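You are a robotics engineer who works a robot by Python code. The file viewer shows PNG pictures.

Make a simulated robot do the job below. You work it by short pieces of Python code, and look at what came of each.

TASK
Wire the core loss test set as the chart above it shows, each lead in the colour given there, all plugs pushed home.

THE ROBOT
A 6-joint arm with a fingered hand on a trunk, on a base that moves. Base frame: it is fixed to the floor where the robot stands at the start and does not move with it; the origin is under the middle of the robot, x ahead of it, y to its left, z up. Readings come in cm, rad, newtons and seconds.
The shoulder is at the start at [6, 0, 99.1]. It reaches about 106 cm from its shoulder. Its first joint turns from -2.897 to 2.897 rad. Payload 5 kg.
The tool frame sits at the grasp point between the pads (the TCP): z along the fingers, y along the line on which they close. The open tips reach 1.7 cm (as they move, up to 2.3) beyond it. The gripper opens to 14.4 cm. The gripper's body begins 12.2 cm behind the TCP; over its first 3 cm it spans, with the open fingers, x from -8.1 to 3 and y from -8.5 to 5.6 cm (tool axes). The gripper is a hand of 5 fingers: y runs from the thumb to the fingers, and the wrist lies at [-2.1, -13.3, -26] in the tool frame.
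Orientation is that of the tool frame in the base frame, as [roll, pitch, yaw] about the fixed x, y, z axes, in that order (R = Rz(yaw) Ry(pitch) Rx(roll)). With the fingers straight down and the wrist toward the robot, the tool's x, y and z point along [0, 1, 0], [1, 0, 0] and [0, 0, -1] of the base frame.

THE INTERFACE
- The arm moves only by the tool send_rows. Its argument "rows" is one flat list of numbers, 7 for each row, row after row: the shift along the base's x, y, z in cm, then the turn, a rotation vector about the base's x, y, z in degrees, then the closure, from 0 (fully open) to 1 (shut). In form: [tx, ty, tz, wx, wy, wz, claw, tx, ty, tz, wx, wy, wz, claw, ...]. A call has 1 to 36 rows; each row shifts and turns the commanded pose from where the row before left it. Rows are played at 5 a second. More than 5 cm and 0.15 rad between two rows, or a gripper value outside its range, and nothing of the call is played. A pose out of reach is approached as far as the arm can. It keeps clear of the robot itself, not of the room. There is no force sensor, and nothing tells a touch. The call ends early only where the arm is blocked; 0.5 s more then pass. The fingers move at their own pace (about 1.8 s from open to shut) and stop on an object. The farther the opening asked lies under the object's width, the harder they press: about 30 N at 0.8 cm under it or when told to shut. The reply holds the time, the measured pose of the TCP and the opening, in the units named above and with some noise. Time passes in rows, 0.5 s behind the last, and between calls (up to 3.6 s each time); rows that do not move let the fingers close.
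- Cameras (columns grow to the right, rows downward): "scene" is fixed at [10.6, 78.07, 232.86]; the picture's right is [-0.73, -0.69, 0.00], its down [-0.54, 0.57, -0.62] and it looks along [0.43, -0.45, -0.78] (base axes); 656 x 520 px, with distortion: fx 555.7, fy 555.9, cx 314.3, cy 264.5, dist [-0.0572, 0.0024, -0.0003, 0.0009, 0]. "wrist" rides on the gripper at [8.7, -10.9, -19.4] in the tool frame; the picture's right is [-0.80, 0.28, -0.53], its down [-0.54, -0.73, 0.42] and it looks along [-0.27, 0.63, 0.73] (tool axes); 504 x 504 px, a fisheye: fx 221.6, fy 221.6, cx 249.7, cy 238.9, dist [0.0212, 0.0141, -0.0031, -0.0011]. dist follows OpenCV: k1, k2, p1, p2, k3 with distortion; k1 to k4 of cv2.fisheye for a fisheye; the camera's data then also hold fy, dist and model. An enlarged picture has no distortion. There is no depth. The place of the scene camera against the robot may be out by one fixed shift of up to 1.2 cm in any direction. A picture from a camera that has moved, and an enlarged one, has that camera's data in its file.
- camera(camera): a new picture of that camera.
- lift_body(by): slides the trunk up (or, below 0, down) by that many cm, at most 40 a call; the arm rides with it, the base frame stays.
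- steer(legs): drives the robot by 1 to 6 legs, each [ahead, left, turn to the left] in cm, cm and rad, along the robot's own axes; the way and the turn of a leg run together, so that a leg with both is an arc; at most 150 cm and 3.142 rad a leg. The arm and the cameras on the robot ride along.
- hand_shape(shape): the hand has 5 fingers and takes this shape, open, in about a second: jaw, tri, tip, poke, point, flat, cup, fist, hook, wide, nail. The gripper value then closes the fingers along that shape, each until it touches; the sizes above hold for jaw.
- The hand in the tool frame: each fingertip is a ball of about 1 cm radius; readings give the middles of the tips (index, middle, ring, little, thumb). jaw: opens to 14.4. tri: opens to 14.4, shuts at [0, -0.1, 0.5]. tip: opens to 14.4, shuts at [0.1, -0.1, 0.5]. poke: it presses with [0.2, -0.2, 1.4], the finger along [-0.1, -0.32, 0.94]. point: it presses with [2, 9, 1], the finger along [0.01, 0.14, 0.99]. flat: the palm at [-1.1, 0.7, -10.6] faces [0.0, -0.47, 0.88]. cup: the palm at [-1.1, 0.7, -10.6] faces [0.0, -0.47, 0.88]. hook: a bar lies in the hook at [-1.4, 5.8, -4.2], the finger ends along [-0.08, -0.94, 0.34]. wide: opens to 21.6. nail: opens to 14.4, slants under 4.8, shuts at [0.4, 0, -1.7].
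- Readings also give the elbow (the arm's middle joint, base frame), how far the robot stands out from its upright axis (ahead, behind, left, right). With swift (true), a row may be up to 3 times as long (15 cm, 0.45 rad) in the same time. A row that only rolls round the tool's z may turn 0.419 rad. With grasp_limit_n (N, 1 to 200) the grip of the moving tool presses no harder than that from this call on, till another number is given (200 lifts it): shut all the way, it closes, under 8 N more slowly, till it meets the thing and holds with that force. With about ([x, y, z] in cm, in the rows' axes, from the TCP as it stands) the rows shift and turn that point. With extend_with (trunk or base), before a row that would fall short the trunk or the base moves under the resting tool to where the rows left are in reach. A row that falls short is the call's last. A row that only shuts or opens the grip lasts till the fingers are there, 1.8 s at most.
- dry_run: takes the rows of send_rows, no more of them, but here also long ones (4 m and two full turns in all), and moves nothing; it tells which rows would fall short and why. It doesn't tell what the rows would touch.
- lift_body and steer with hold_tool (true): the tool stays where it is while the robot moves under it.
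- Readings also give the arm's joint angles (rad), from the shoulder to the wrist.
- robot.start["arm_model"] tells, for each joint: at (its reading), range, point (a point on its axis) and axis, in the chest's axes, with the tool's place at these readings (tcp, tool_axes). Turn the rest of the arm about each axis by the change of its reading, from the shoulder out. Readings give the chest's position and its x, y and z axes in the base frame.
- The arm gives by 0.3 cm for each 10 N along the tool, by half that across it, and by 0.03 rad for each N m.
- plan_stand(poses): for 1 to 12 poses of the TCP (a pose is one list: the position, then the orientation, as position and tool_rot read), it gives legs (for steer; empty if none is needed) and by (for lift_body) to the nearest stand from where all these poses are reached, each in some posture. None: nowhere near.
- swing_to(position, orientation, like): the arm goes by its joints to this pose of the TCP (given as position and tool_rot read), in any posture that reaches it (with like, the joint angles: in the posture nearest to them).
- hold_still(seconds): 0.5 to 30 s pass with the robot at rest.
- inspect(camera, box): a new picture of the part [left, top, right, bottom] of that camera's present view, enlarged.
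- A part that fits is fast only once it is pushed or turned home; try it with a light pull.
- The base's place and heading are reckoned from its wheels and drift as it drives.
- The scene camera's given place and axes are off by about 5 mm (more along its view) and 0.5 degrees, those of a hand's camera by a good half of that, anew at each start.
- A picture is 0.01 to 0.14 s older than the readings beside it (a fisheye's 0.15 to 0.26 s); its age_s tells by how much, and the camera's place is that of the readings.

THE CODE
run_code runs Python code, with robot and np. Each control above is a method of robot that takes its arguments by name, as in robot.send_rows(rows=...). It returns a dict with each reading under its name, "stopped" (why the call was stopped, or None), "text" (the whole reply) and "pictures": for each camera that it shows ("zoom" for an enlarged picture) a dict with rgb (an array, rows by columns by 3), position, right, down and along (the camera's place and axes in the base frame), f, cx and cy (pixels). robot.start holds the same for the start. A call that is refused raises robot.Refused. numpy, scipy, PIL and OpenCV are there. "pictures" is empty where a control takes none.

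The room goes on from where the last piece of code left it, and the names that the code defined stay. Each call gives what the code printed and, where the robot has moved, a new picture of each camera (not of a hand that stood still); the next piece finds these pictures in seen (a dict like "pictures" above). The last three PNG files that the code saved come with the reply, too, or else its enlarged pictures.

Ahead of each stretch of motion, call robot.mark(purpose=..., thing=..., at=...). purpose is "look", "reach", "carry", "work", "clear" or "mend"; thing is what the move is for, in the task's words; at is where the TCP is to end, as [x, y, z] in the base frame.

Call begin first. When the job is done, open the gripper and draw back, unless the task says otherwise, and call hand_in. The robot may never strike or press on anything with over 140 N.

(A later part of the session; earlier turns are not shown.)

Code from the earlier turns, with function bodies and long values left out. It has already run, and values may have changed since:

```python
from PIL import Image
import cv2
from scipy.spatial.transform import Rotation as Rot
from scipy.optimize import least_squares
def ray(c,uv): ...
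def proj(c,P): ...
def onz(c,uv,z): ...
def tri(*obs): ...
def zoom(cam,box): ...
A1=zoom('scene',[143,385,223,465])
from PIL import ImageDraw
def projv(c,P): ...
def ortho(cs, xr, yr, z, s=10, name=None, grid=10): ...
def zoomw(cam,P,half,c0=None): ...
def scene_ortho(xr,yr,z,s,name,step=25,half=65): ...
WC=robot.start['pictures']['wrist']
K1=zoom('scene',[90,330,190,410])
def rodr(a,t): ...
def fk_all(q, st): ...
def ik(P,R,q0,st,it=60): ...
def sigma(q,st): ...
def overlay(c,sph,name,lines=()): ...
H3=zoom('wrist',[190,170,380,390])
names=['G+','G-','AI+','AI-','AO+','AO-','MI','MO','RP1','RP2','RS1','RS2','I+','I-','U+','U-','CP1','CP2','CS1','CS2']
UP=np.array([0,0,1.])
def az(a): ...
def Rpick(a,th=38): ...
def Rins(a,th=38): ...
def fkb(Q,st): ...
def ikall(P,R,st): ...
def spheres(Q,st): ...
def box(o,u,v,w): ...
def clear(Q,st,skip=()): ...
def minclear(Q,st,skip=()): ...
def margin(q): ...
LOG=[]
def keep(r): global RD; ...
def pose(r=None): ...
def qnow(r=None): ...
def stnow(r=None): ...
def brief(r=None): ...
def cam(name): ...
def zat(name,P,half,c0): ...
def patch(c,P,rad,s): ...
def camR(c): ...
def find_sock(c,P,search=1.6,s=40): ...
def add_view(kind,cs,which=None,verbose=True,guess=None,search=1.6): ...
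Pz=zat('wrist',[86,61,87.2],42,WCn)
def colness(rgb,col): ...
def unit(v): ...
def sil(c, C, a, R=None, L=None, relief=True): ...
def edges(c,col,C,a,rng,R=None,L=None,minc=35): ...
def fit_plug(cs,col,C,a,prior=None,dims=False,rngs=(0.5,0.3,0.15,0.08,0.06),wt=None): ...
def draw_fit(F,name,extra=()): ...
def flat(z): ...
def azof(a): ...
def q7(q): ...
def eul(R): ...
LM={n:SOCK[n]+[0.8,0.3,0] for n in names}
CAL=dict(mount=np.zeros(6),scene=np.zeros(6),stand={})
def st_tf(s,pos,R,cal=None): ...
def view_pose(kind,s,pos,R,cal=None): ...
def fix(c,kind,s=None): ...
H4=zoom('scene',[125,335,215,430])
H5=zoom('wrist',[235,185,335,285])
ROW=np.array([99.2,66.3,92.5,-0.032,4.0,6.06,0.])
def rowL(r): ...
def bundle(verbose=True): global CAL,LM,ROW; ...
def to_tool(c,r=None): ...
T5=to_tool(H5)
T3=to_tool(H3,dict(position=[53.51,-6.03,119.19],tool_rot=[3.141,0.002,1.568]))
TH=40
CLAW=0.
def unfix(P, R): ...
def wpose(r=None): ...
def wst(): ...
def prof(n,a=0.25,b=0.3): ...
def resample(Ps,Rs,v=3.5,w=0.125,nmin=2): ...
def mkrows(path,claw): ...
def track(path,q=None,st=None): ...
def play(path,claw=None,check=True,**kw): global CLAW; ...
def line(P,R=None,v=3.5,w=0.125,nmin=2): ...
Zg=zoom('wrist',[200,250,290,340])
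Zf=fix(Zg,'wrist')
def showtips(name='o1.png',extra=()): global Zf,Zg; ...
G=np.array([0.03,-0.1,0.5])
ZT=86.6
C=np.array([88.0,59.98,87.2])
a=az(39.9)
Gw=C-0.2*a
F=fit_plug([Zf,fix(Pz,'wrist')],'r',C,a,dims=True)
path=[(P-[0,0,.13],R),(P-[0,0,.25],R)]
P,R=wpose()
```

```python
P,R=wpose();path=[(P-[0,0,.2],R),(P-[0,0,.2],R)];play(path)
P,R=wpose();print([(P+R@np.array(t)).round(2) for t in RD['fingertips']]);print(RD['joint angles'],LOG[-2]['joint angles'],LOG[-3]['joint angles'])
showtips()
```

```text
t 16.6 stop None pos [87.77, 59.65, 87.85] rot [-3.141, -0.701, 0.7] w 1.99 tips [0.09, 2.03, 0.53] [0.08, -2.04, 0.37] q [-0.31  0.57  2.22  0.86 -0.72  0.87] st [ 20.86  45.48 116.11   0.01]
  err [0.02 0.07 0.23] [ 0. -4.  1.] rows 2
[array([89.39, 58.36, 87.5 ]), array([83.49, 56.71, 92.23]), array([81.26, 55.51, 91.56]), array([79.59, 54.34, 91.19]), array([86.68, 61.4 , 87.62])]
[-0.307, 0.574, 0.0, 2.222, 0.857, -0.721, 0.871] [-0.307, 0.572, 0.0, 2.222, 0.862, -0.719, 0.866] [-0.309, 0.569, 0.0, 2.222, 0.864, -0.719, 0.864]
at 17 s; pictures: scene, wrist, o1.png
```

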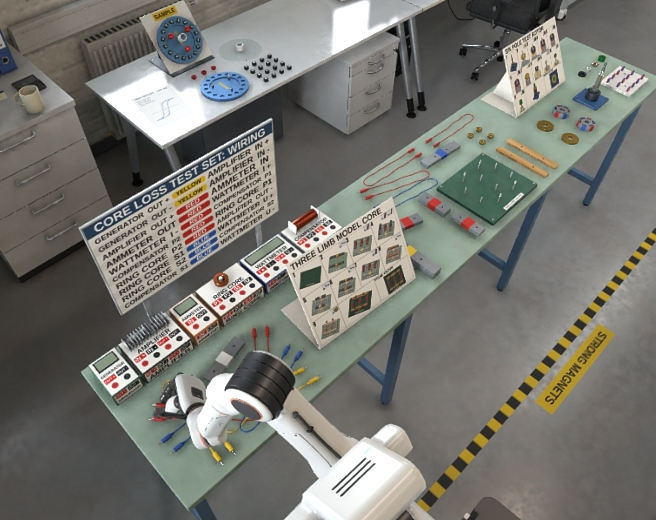

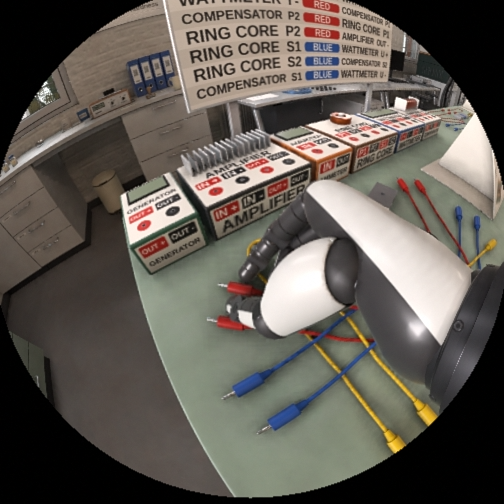

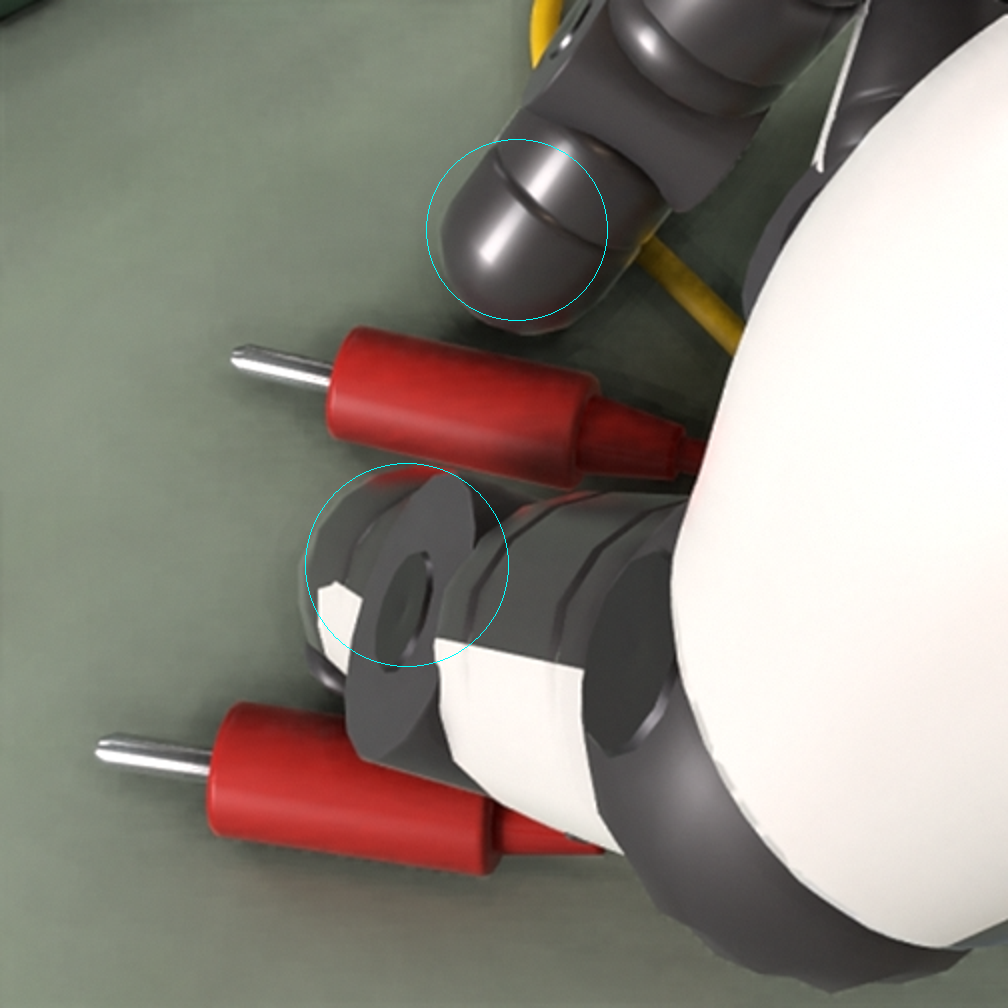

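```python
ZT=86.5
keep(robot.send_rows(rows=[0,0,0.2,0,0,0,CLAW, 0,0,0,0,0,0,1, 0,0,0,0,0,0,1, 0,0,0,0,0,0,1],grasp_limit_n=25));CLAW=1;brief()
showtips()
```

```text
t 18.6 stop None pos [87.71, 59.49, 88.08] rot [3.14, -0.703, 0.7] w 0.2 tips [0.34, 0.52, 0.38] [0.2, -1.12, 0.32] q [-0.31  0.57  2.22  0.86 -0.72  0.87] st [ 20.86  45.48 116.11   0.01]
at 19 s; pictures: scene, wrist, o1.png
```

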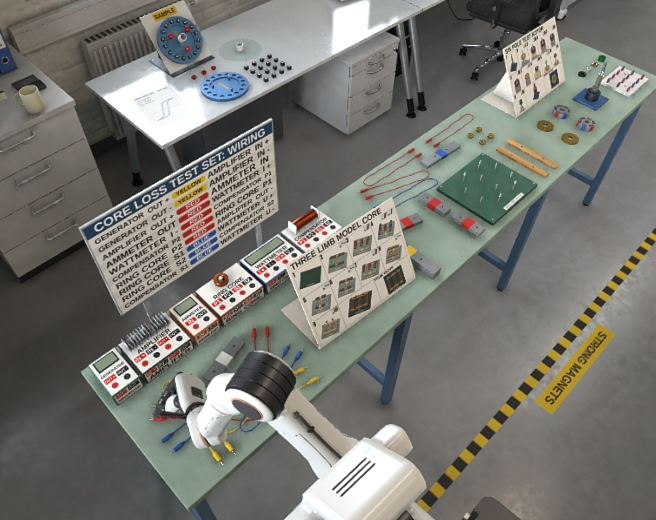

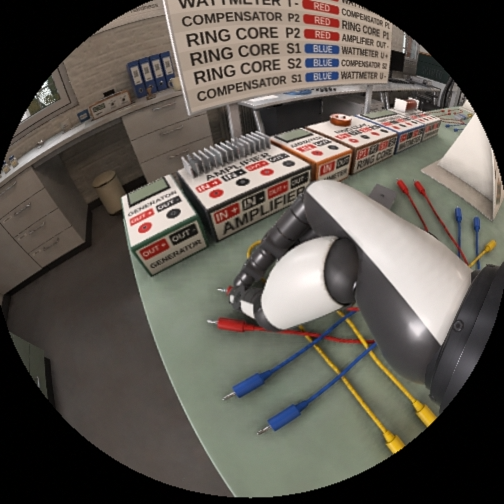

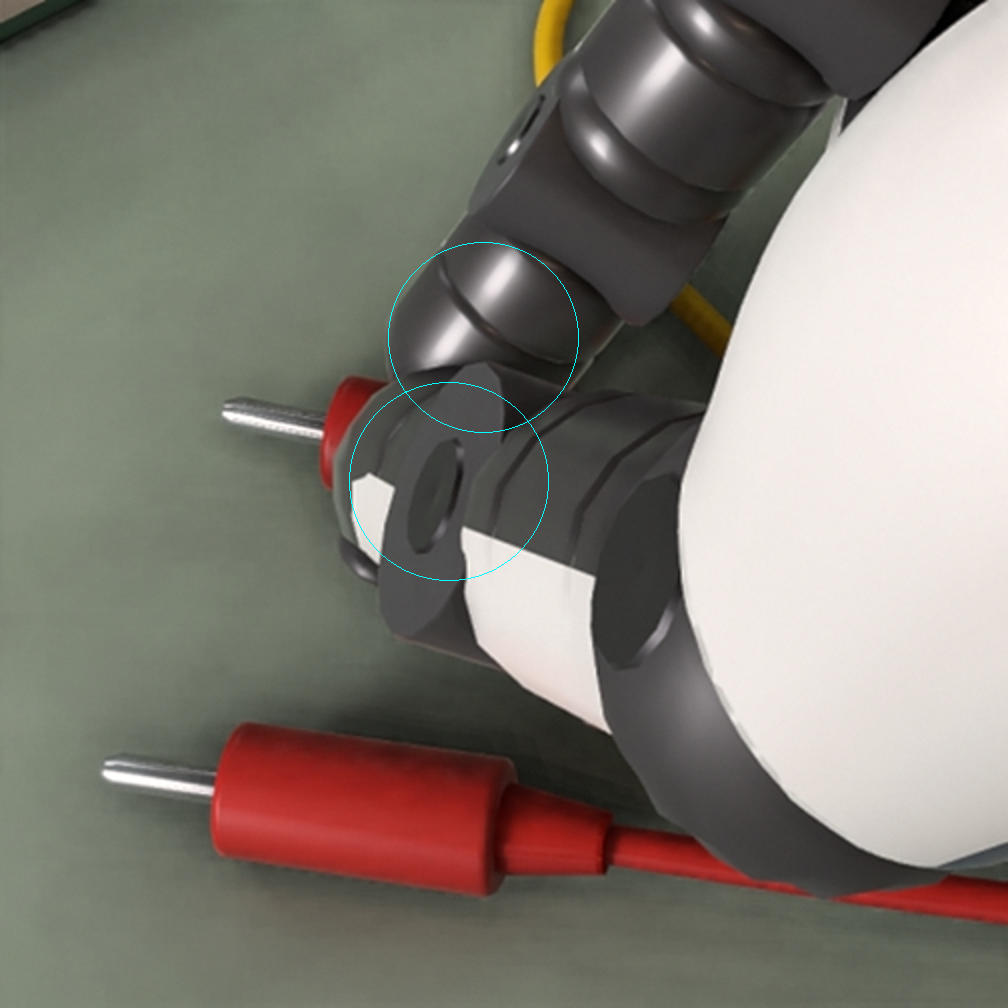

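```python
SCn=seen['scene'];Sz=zat('scene',[87,60,88],27,SCn);Sf=fix(Sz,'scene');P,R=wpose()
overlay(Sf,[(P+R@np.array(t),1.0) for t in RD['fingertips']],'o1.png')
Zb=fix(zoom('wrist',[215,355,305,445]),'wrist');Zy=fix(zoom('wrist',[360,385,450,475]),'wrist')
Pzf=fix(Pz,'wrist')
for n,col,C0,a0,c in (('r1b','r',[85.15,62.87,87.2],46,Zf),('b1a','b',[79.1,64.8,87.2],88,Zb),('b1b','b',[74.84,64.0,87.2],88,Zb)):
    C0=fit_plug([c],col,C0,az(a0),flat(87.1))['C']
    F=fit_plug([c],col,C0,az(a0),lambda C,a:[a[2]/0.002]);print(n,'size',F['C'],F['rms'],F['n'])
    F=fit_plug([c,Pzf],col,C0,az(a0),lambda C,a:[a[2]/0.002],dims=True);print(n,'2w',F['C'],F['R'],F['L'],F['rms'],F['n'])
    F=fit_plug([c,fix(A1,'scene')],col,C0,az(a0),lambda C,a:[a[2]/0.002],dims=True);print(n,'w+s',F['C'],F['R'],F['L'],F['rms'],F['n'])
```

```text
r1b size [85.25 62.9  87.3 ] [0.19] [64]
r1b 2w [85.18 62.93 87.53] 0.594475352311388 2.492149625193066 [0.2, 0.21] [65, 68]
r1b w+s [85.56 62.86 86.56] 0.6196136685693371 2.5312273807365746 [0.27, 0.44] [66, 70]
b1a size [79.23 64.87 87.15] [0.13] [67]
b1a 2w [79.39 64.89 85.96] 0.6317665297487597 2.8128004329668204 [0.16, 1.35] [70, 68]
b1a w+s [79.29 64.86 86.71] 0.6092179521293773 2.7153983124900747 [0.28, 0.77] [68, 68]
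b1b size [74.98 64.03 87.16] [0.14] [68]
b1b 2w [74.94 64.01 86.59] 0.6143629866331226 2.7195226955049883 [0.15, 0.84] [68, 68]
b1b w+s [74.96 64.01 86.83] 0.6073067560163397 2.685580260702057 [0.18, 0.53] [68, 68]
at 19 s; pictures: o1.png
```

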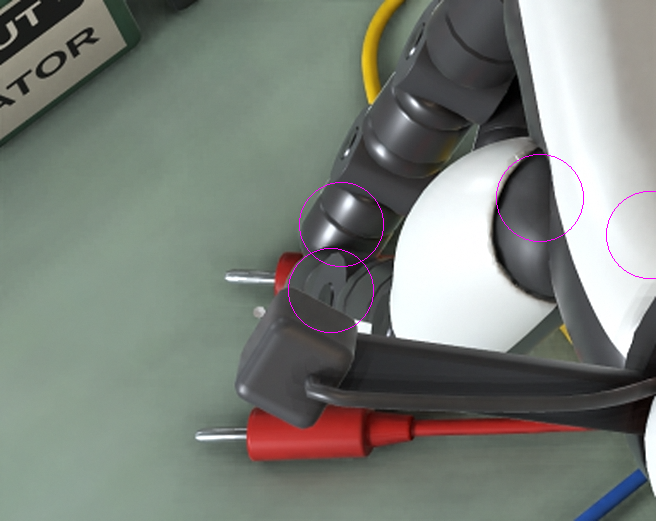

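```python
robot.mark(purpose='mend',thing='red lead, first plug',at=[87.7,59.6,87.85])
keep(robot.send_rows(rows=[0,0,0,0,0,0,0.86]*3));CLAW=0.86;brief()
showtips()
F=fit_plug([Zf],'r',C,a,lambda C,a:[a[2]/0.002]);print(F['C'],azof(F['a']),F['rms'],F['n'])
P,R=wpose();print([(P+R@np.array(t)).round(2) for t in RD['fingertips']])
```

```text
t 20.2 stop None pos [87.9, 59.55, 87.75] rot [-3.14, -0.7, 0.696] w 2.35 tips [0.13, 2.05, 0.51] [0.05, -2.17, 0.36] q [-0.31  0.57  2.22  0.86 -0.72  0.87] st [ 20.9   45.49 116.11   0.01]
[87.79 60.22 87.14] 43.054397422774905 [0.29] [59]
[array([89.54, 58.25, 87.44]), array([83.61, 56.55, 92.11]), array([81.3 , 55.31, 91.45]), array([79.78, 54.37, 91.22]), array([86.71, 61.39, 87.51])]
at 20 s; pictures: scene, wrist, o1.png
```

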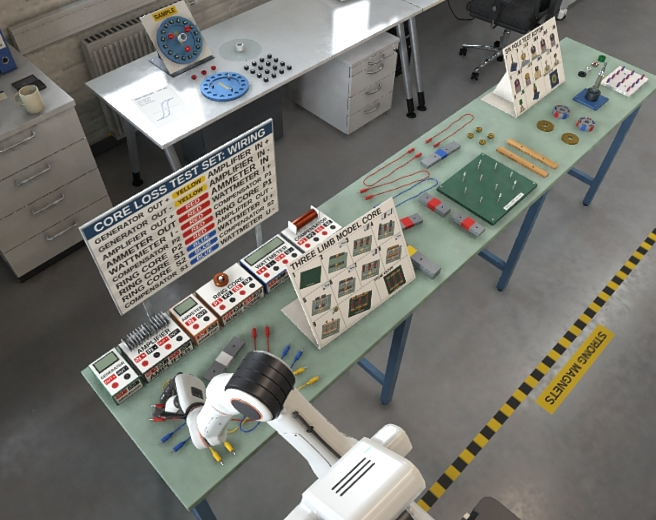

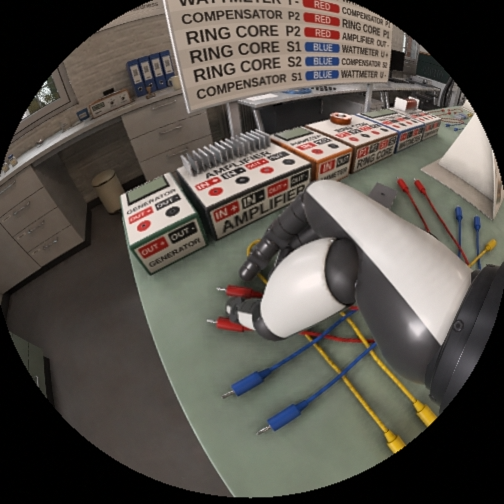

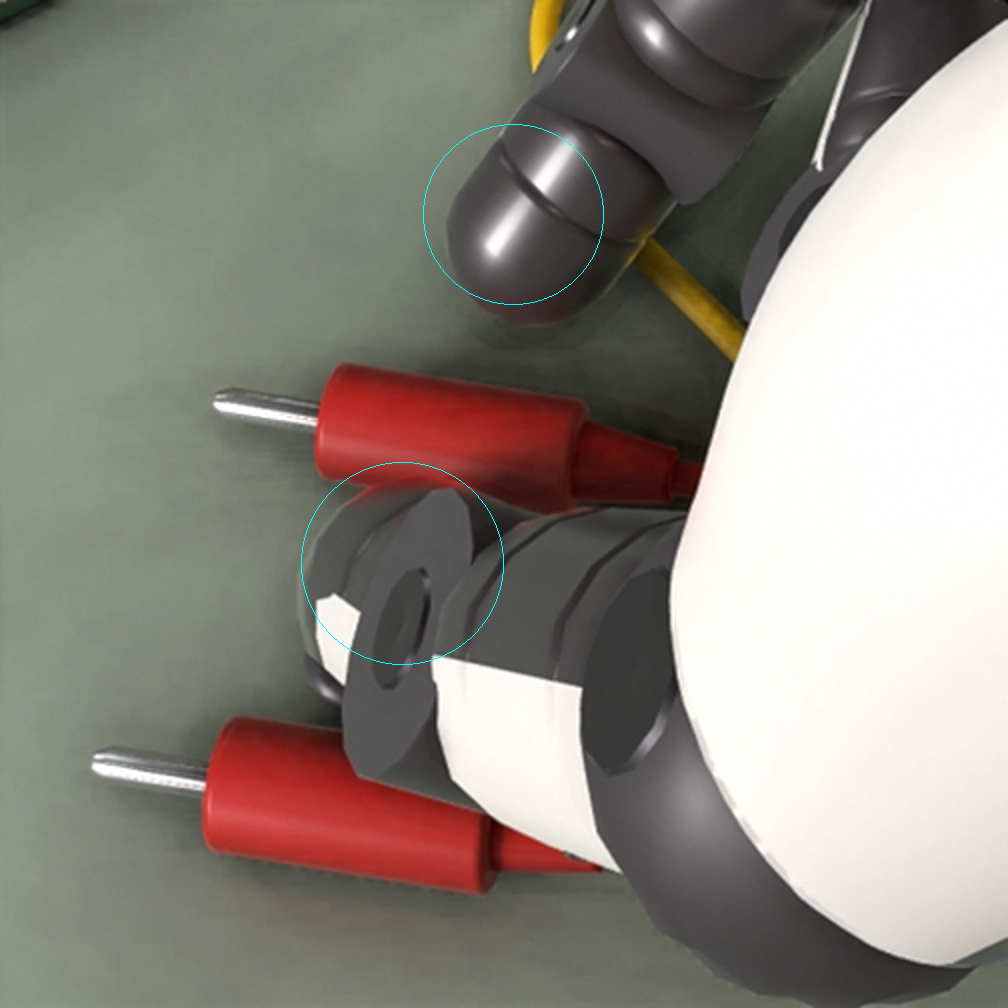

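```python
d=0.3*az(131)
keep(robot.send_rows(rows=[d[0],d[1],0,0,0,0,0.86, 0,0,0,0,0,0,1, 0,0,0,0,0,0,1, 0,0,0,0,0,0,1],grasp_limit_n=5));CLAW=1;brief()
showtips()
P,R=wpose();print([(P+R@np.array(t)).round(2) for t in RD['fingertips']])
```

```text
t 22.2 stop None pos [87.56, 59.73, 87.87] rot [-3.14, -0.7, 0.696] w 0.43 tips [0.19, 1.01, 0.68] [-0.08, -1.19, 0.3] q [-0.32  0.57  2.23  0.87 -0.72  0.87] st [ 20.89  45.49 116.11   0.01]
[array([88.66, 59.33, 87.47]), array([82.66, 56.4 , 92.93]), array([80.56, 55.08, 92.34]), array([79.18, 53.96, 91.86]), array([86.9 , 60.73, 87.59])]
at 22 s; pictures: scene, wrist, o1.png
```

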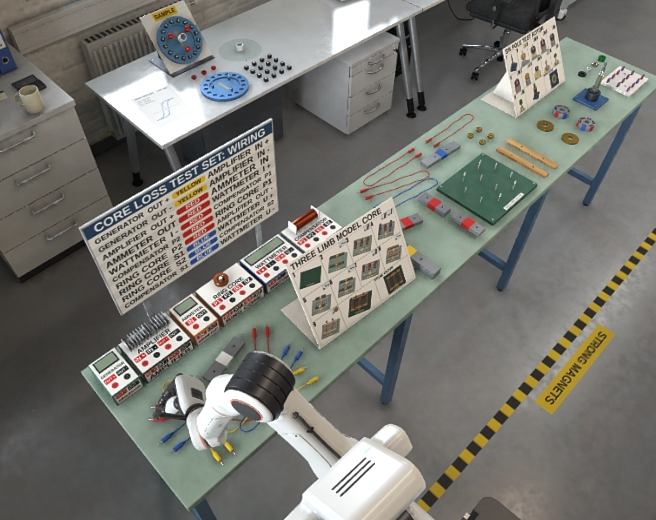

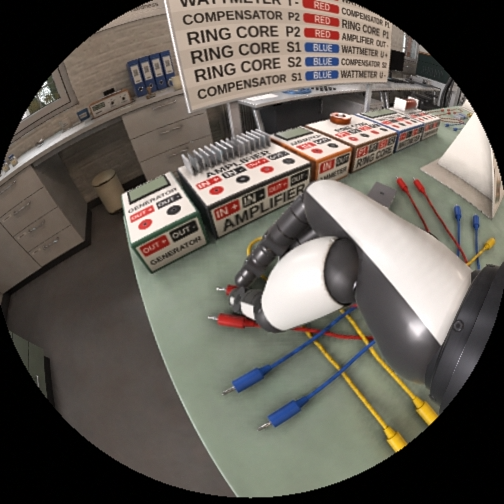

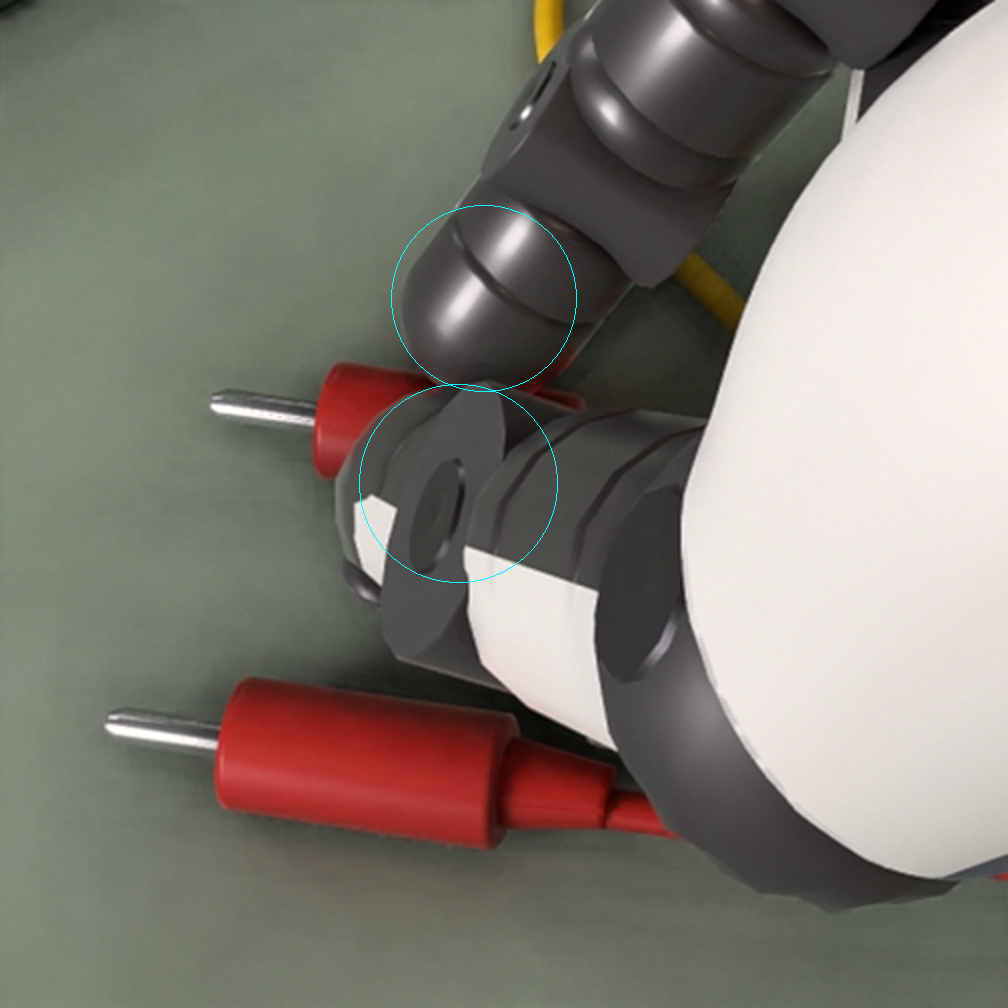

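```python
Kf=fix(K1,'scene')
def wall(c,x0,y0,y1,z0,z1,s=60):
    # picture of the vertical plane parallel to the socket row, x0 = offset toward the robot
    e=np.array([np.sin(ROW[3]),-np.cos(ROW[3]),0]);n=np.array([e[1],-e[0],0]);o=np.array([ROW[0],ROW[1],0])+n*x0
    S,Z_=np.meshgrid(np.arange(y0,y1,1/s),np.arange(z1,z0,-1/s));Q=o+S[...,None]*e+Z_[...,None]*UP
    uv=projv(c,Q).astype(np.float32);return cv2.remap(np.ascontiguousarray(c['rgb']),uv[...,0],uv[...,1],cv2.INTER_CUBIC)
Zw=fix(zat('wrist',LM['G-']-[2,0,3],48,cam('wrist')),'wrist')
for x0 in (2.5,):
    a1=wall(Kf,x0,-3,13,85,93.5,45);a2=wall(Zw,x0,-3,13,85,93.5,45)
    I=Image.fromarray(np.hstack([a1,a2]));D=ImageDraw.Draw(I)
    for z in np.arange(85.5,93.5,0.5): v=(93.5-z)*45;D.line([700,v,740,v],fill='red');D.text((745,v-5),'%g'%z,fill='red')
    I.save('o1.png')
Image.fromarray(np.hstack([patch(Kf,LM['G-'],6,50)[0],patch(Zw,LM['G-'],6,50)[0]])).save('o2.png')
```

```text
at 22 s; pictures: o1.png, o2.png
```

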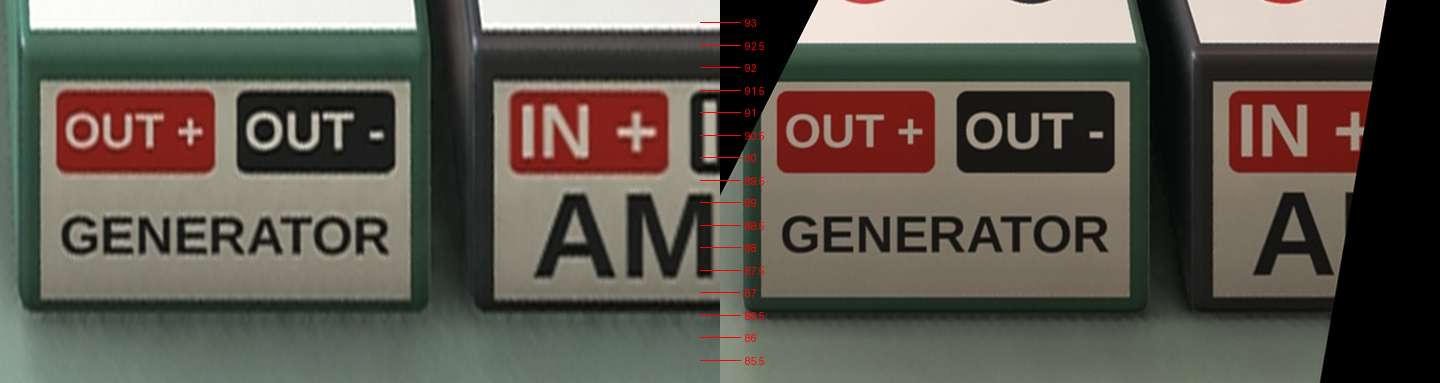

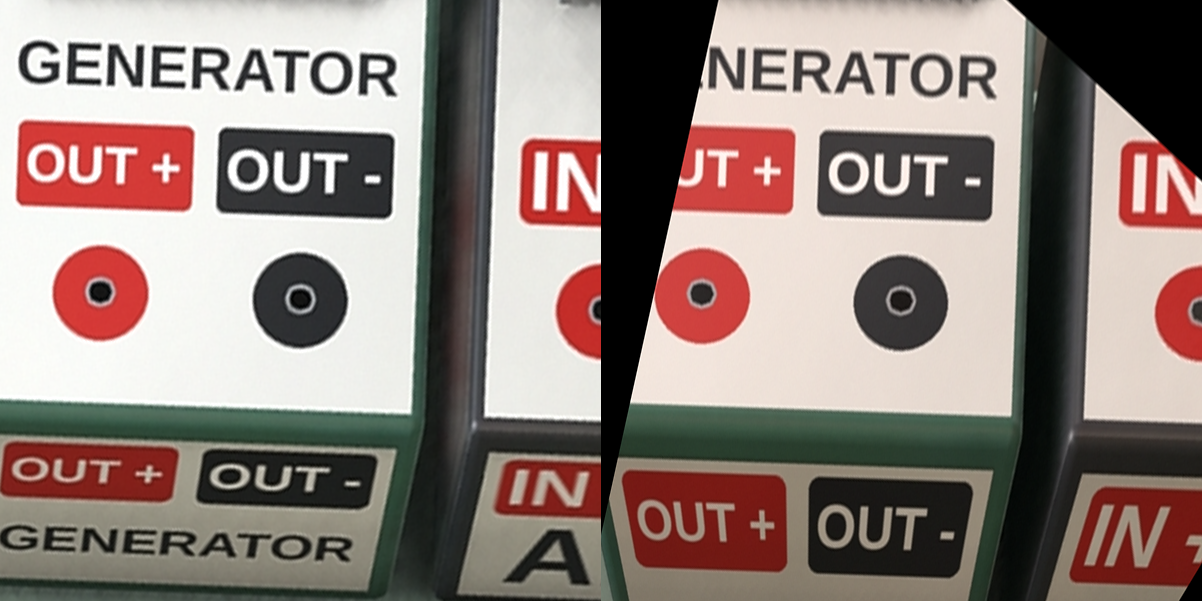

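```python
samples=[to_tool(WC,robot.start),T3,T5,to_tool(seen['wrist']),to_tool(Pz,LOG[1])]
for s in samples: print(s['position'],Rot.from_matrix(camR(s)).as_rotvec().round(4).tolist())
MP=np.array([8.7,-10.9,-19.4]);MR=Rot.from_matrix([camR(s) for s in samples]).mean().as_matrix()
print(np.mean([s['position'] for s in samples],0),MR.round(3).tolist())
def toolcam(c,m=None):
    m=CAL['mount'] if m is None else m;R=MR@Rot.from_rotvec(m[3:]).as_matrix();d=dict(c)
    d.update(position=MP+MR@m[:3],right=R[:,0],down=R[:,1],along=R[:,2]);return d
def sph_outline(c,X,r,n=60):
    v=X-c['position'];D=np.linalg.norm(v);v=v/D;e1=unit(np.cross(v,[1,0,0]));e2=np.cross(v,e1);t=np.linspace(0,2*np.pi,n)
    return projv(c,X-v*r*r/D+r*np.sqrt(1-(r/D)**2)*(np.outer(np.cos(t),e1)+np.outer(np.sin(t),e2)))
def crop_tip(c,X,r,m=None,S=480):
    c=toolcam(c,m);X=np.array(X);u,v=proj(c,X);h=2.0*c['f']/((X-c['position'])@c['along']);k=S/(2*h)
    M=np.array([[k,0,-k*(u-h)],[0,k,-k*(v-h)]]);im=cv2.warpAffine(c['rgb'],M,(S,S),flags=cv2.INTER_CUBIC);I=Image.fromarray(im);D=ImageDraw.Draw(I)
    for p in sph_outline(c,X,r): q=M@[*p,1];D.ellipse([q[0]-1,q[1]-1,q[0]+1,q[1]+1],fill='cyan')
    return np.array(I),M
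ims=[crop_tip(H3,[0.02,-8.25,0.4],1.0,np.zeros(6)),crop_tip(H5,[0.15,7.61,0.63],1.0,np.zeros(6)),crop_tip(Zg,RD['fingertips'][0],1.0,np.zeros(6))]
Image.fromarray(np.hstack([i[0] for i in ims])).save('o1.png')
```

```text
[  8.66 -10.92 -19.3 ] [-0.6103, 0.8001, 2.4814]
[  8.66 -10.92 -19.29] [-0.6104, 0.8003, 2.4818]
[  8.73 -10.74 -19.5 ] [-0.6109, 0.8004, 2.4832]
[  8.52 -10.94 -19.4 ] [-0.609, 0.8022, 2.4807]
[  8.55 -10.94 -19.37] [-0.6058, 0.8023, 2.4828]
[  8.62 -10.89 -19.37] [[-0.797, -0.543, -0.266], [0.285, -0.725, 0.627], [-0.533, 0.423, 0.732]]
at 22 s; pictures: o1.png
```

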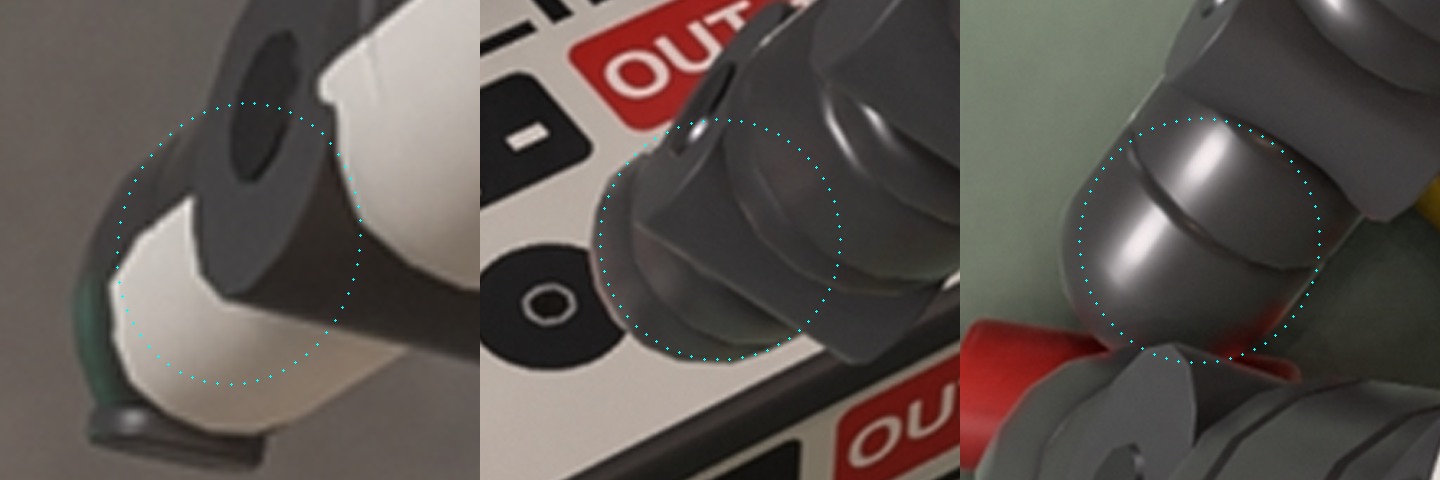

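```python
def wcam(c,r=None):
    # wrist picture placed by the tool reading and the averaged mount
    t=toolcam(c);P,R=wpose(r);d=dict(c);d.update(position=P+R@t['position'],right=R@t['right'],down=R@t['down'],along=R@t['along']);return d
def sock_obs(cs,which=None,search=0.8,nmin=60):
    obs={};best={}
    for c in cs:
        for n in (which or names):
            f=find_sock(c,LM[n],search)
            if f and f['score']>0.5 and f['n']>=nmin and f['res']<0.03 and 0.88<f['rad']<1.02 and (n not in best or f['res']<best[n]):
                best[n]=f['res'];obs[n]=unit(camR(c).T@(f['X']-c['position']))
    return obs
def pnp(c,obs,sp=0.1,sr=0.002):
    L=np.array([LM[n] for n in obs]);Dn=np.array(list(obs.values()));R=camR(c);p0=c['position']
    def res(p):
        X=(L-p0-p[:3])@(R@Rot.from_rotvec(p[3:]).as_matrix());d=np.linalg.norm(X,axis=1)[:,None]
        return np.r_[((X/d-Dn)/np.hypot(0.0002,0.005/d)).ravel(),p[:3]/sp,p[3:]/sr]
    f=least_squares(res,np.zeros(6),x_scale=[1,1,1,.03,.03,.03],loss='soft_l1',f_scale=2);return p0+f.x[:3],R@Rot.from_rotvec(f.x[3:]).as_matrix(),np.sqrt((f.fun[:-6]**2).mean())
def tcp_by_sockets(which=('G+','AI-','MO')):
    c0=cam('wrist');cs=[wcam(zat('wrist',LM[n],42,c0)) for n in which];obs=sock_obs(cs);p,R,e=pnp(cs[0],obs);t=toolcam(cs[0])
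    Rt=R@camR(t).T;return p-Rt@t['position'],Rt,len(obs),e
print('closed',tcp_by_sockets()[0])
keep(robot.send_rows(rows=[0,0,0,0,0,0,0.86]*3));CLAW=0.86;brief();print('open',tcp_by_sockets()[0])
keep(robot.send_rows(rows=[0,0,-0.2,0,0,0,0.86]*2+[0,0,0,0,0,0,0.86]*2));brief();print('down',tcp_by_sockets()[0],RD['fingertips'])
showtips()
```

```text
closed [87.37 59.66 87.87]
t 24.2 stop None pos [87.57, 59.73, 87.82] rot [-3.14, -0.7, 0.696] w 2.18 tips [0.09, 2.05, 0.5] [0.0, -2.17, 0.38] q [-0.31  0.57  2.23  0.87 -0.72  0.87] st [ 20.89  45.49 116.11   0.01]
open [87.4  59.65 87.79]
t 25.5 stop None pos [87.48, 59.83, 87.68] rot [-3.135, -0.7, 0.696] w 2.07 tips [0.12, 1.61, 0.48] [0.2, -1.9, 0.37] q [-0.31  0.58  2.23  0.86 -0.72  0.88] st [ 20.87  45.49 116.1    0.01]
down [87.37 59.67 87.63] [[0.12, 1.61, 0.48], [-1.17, -0.51, -7.05], [-3.52, -0.96, -8.16], [-5.09, -1.09, -9.09], [0.2, -1.9, 0.37]]
at 26 s; pictures: scene, wrist, o1.png
```

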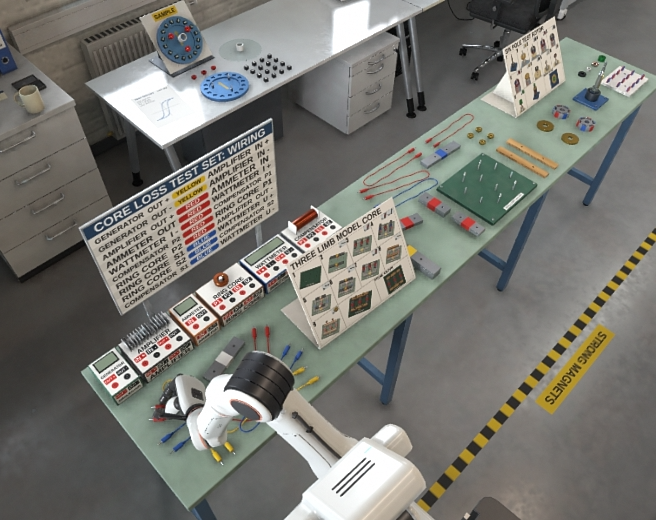

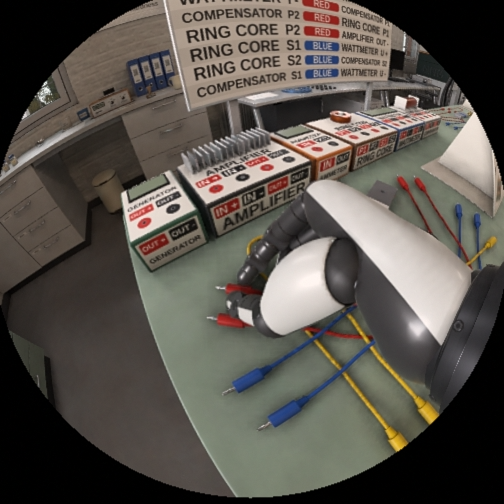

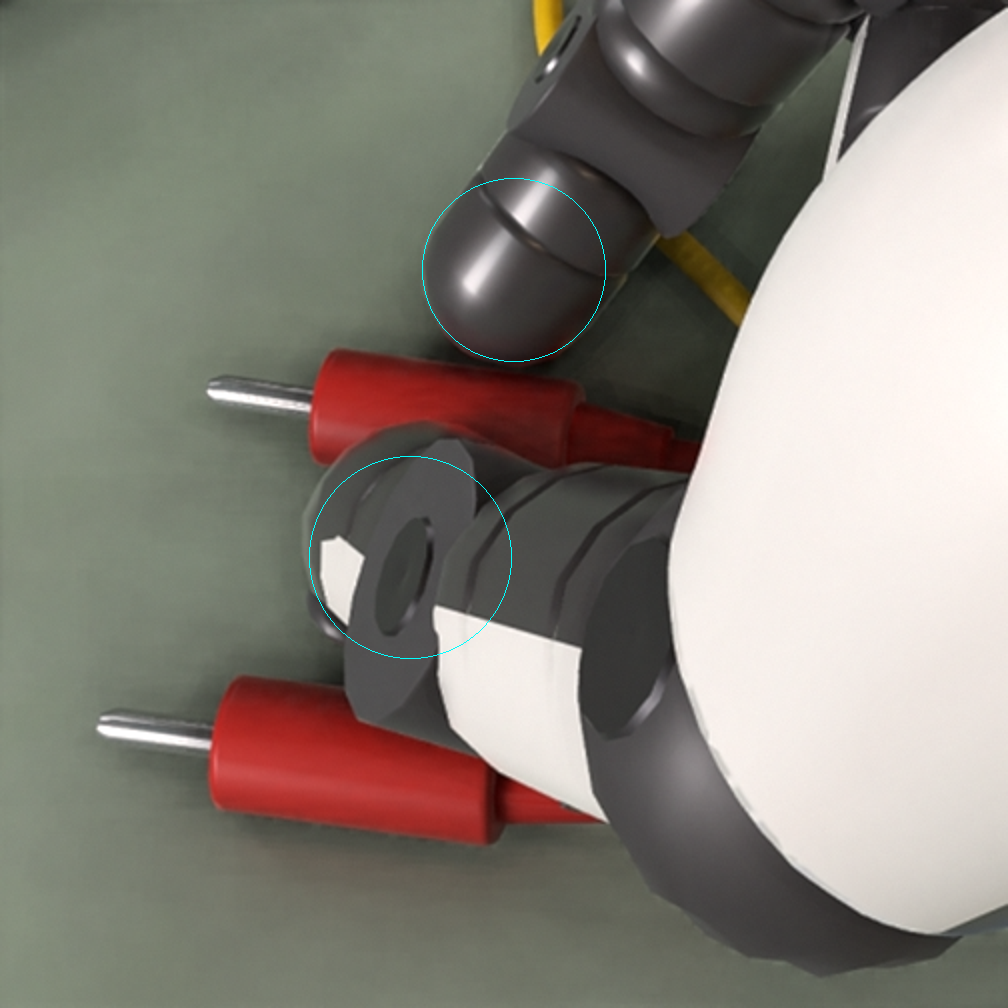

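```python
robot.mark(purpose='mend',thing='red lead, first plug',at=[87.6,59.7,92])
P,R=wpose();play(line(P+[0,0,4.6],Rpick(43,25),v=1.5),0.84)
keep(robot.hand_shape(shape='nail'));brief();print(RD['fingertips'])
keep(robot.send_rows(rows=[0,0,0,0,0,0,0.85]*7));CLAW=0.85;brief();print(RD['fingertips'])
showtips()
SCn=cam('scene');Sz=zat('scene',[87,60,92],27,SCn);Image.fromarray(Sz['rgb']).save('o2.png')
```

```text
t 27.4 stop None pos [87.64, 59.95, 92.12] rot [3.137, -0.435, 0.746] w 2.28 tips [0.08, 2.09, 0.63] [0.02, -2.34, 0.4] q [-0.35  0.43  2.11  1.6  -0.52 -0.15] st [ 20.89  45.49 116.11   0.01]
  err [ 0.16  0.12 -0.16] [-4. -2. -6.] rows 5
t 28.3 stop None pos [87.63, 59.92, 92.07] rot [3.137, -0.435, 0.746] w 13.82 tips [0.02, 8.07, 0.36] [0.04, -8.23, 0.31] q [-0.35  0.43  2.11  1.6  -0.52 -0.15] st [ 20.9   45.49 116.11   0.01]
[[0.02, 8.07, 0.36], [-1.15, -0.62, -6.71], [-3.64, -0.94, -7.94], [-5.18, -1.22, -8.79], [0.04, -8.23, 0.31]]
t 31.2 stop None pos [87.63, 59.92, 92.08] rot [3.137, -0.435, 0.746] w 2.23 tips [0.36, 2.18, -1.59] [0.31, -2.23, -1.81] q [-0.35  0.43  2.11  1.6  -0.52 -0.15] st [ 20.9   45.49 116.11   0.01]
[[0.36, 2.18, -1.59], [-1.15, -0.62, -6.71], [-3.53, -1.0, -7.94], [-5.18, -1.22, -8.79], [0.31, -2.23, -1.81]]
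at 31 s; pictures: scene, wrist, o1.png, o2.png
```

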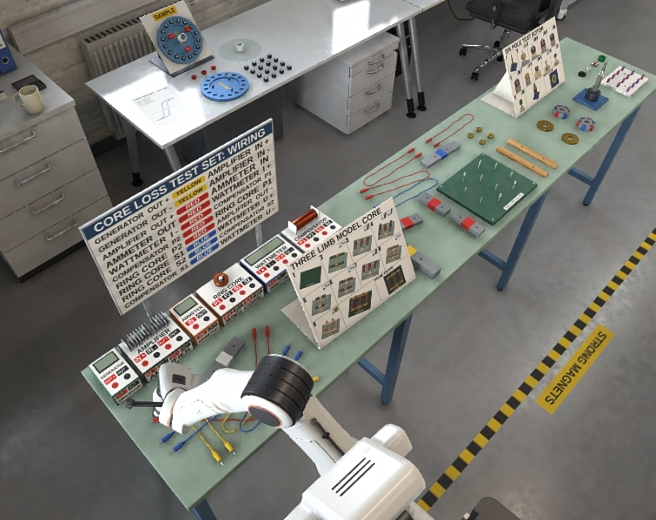

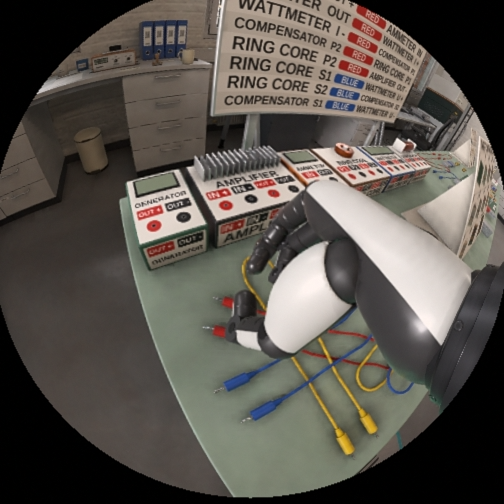

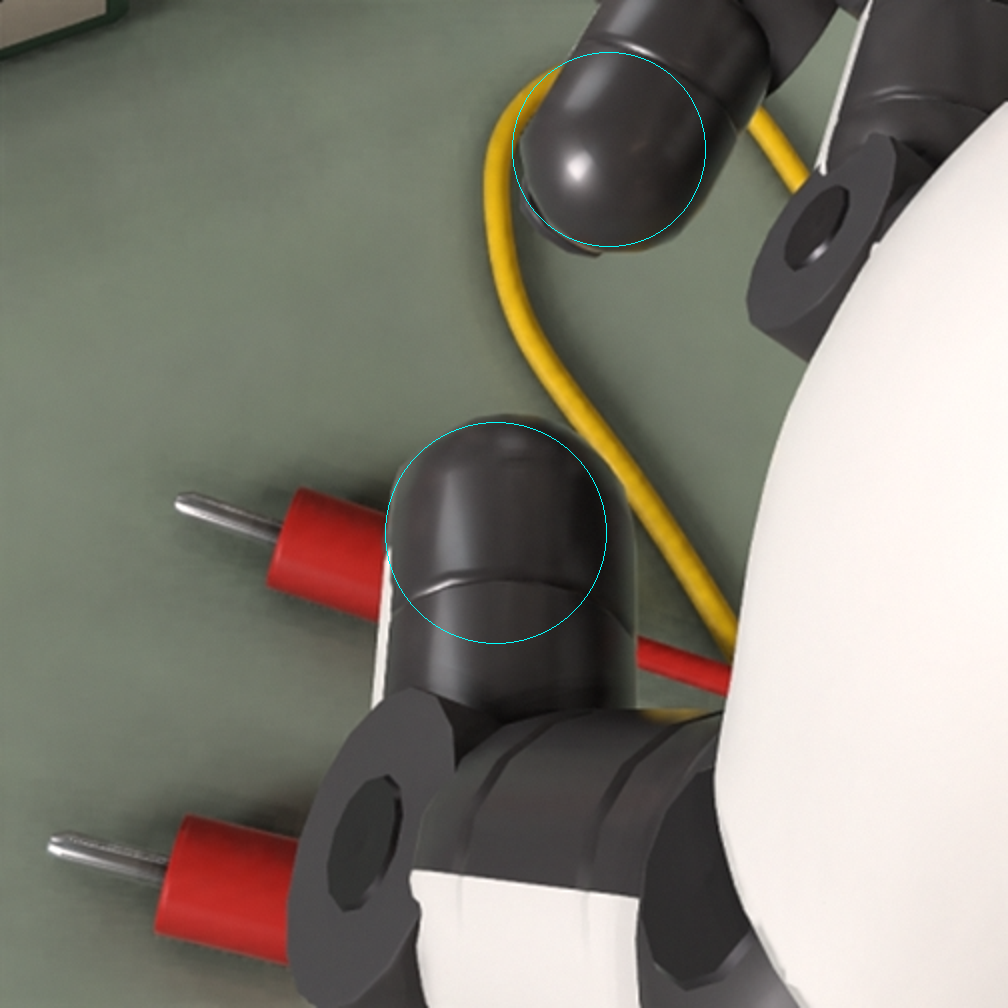

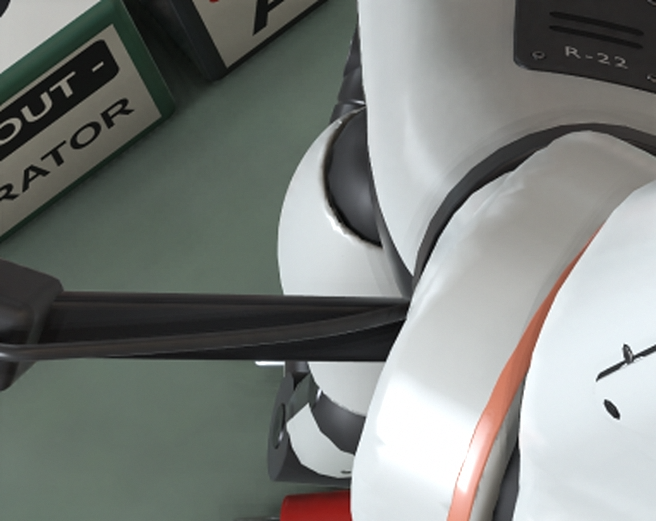

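```python
WCn=seen['wrist']
add_view('wrist',[zat('wrist',LM[n],42,WCn) for n in ('G+','AI-','MO','I+')],guess=LM,verbose=False)
ZN=Zg;RDN=dict(RD)
TC=[('t',H3,[0.02,-8.25,0.4]),('i',H5,[0.15,7.61,0.63]),('i',H3,[0.15,7.61,0.63]),('t',ZN,RD['fingertips'][4]),('i',ZN,RD['fingertips'][0])]
ims=[crop_tip(c,X,1.0,np.zeros(6)) for _,c,X in TC]
P4,R4=pose(LOG[2]);H4f=fix(H4,'scene')
def crop_w(c,X,r,S=480):
    u,v=proj(c,X);h=2.0*c['f']/((X-c['position'])@c['along']);k=S/(2*h)
    M=np.array([[k,0,-k*(u-h)],[0,k,-k*(v-h)]]);im=cv2.warpAffine(c['rgb'],M,(S,S),flags=cv2.INTER_CUBIC);I=Image.fromarray(im);D=ImageDraw.Draw(I)
    for p in sph_outline(c,X,r): q=M@[*p,1];D.ellipse([q[0]-1,q[1]-1,q[0]+1,q[1]+1],fill='cyan')
    return np.array(I),M
ims.append(crop_w(H4f,P4+R4@[0.02,-8.25,0.4],1.0))
Image.fromarray(np.vstack([np.hstack([i[0] for i in ims[:3]]),np.hstack([i[0] for i in ims[3:]])])).save('o1.png')
```

```text
at 31 s; pictures: o1.png
```

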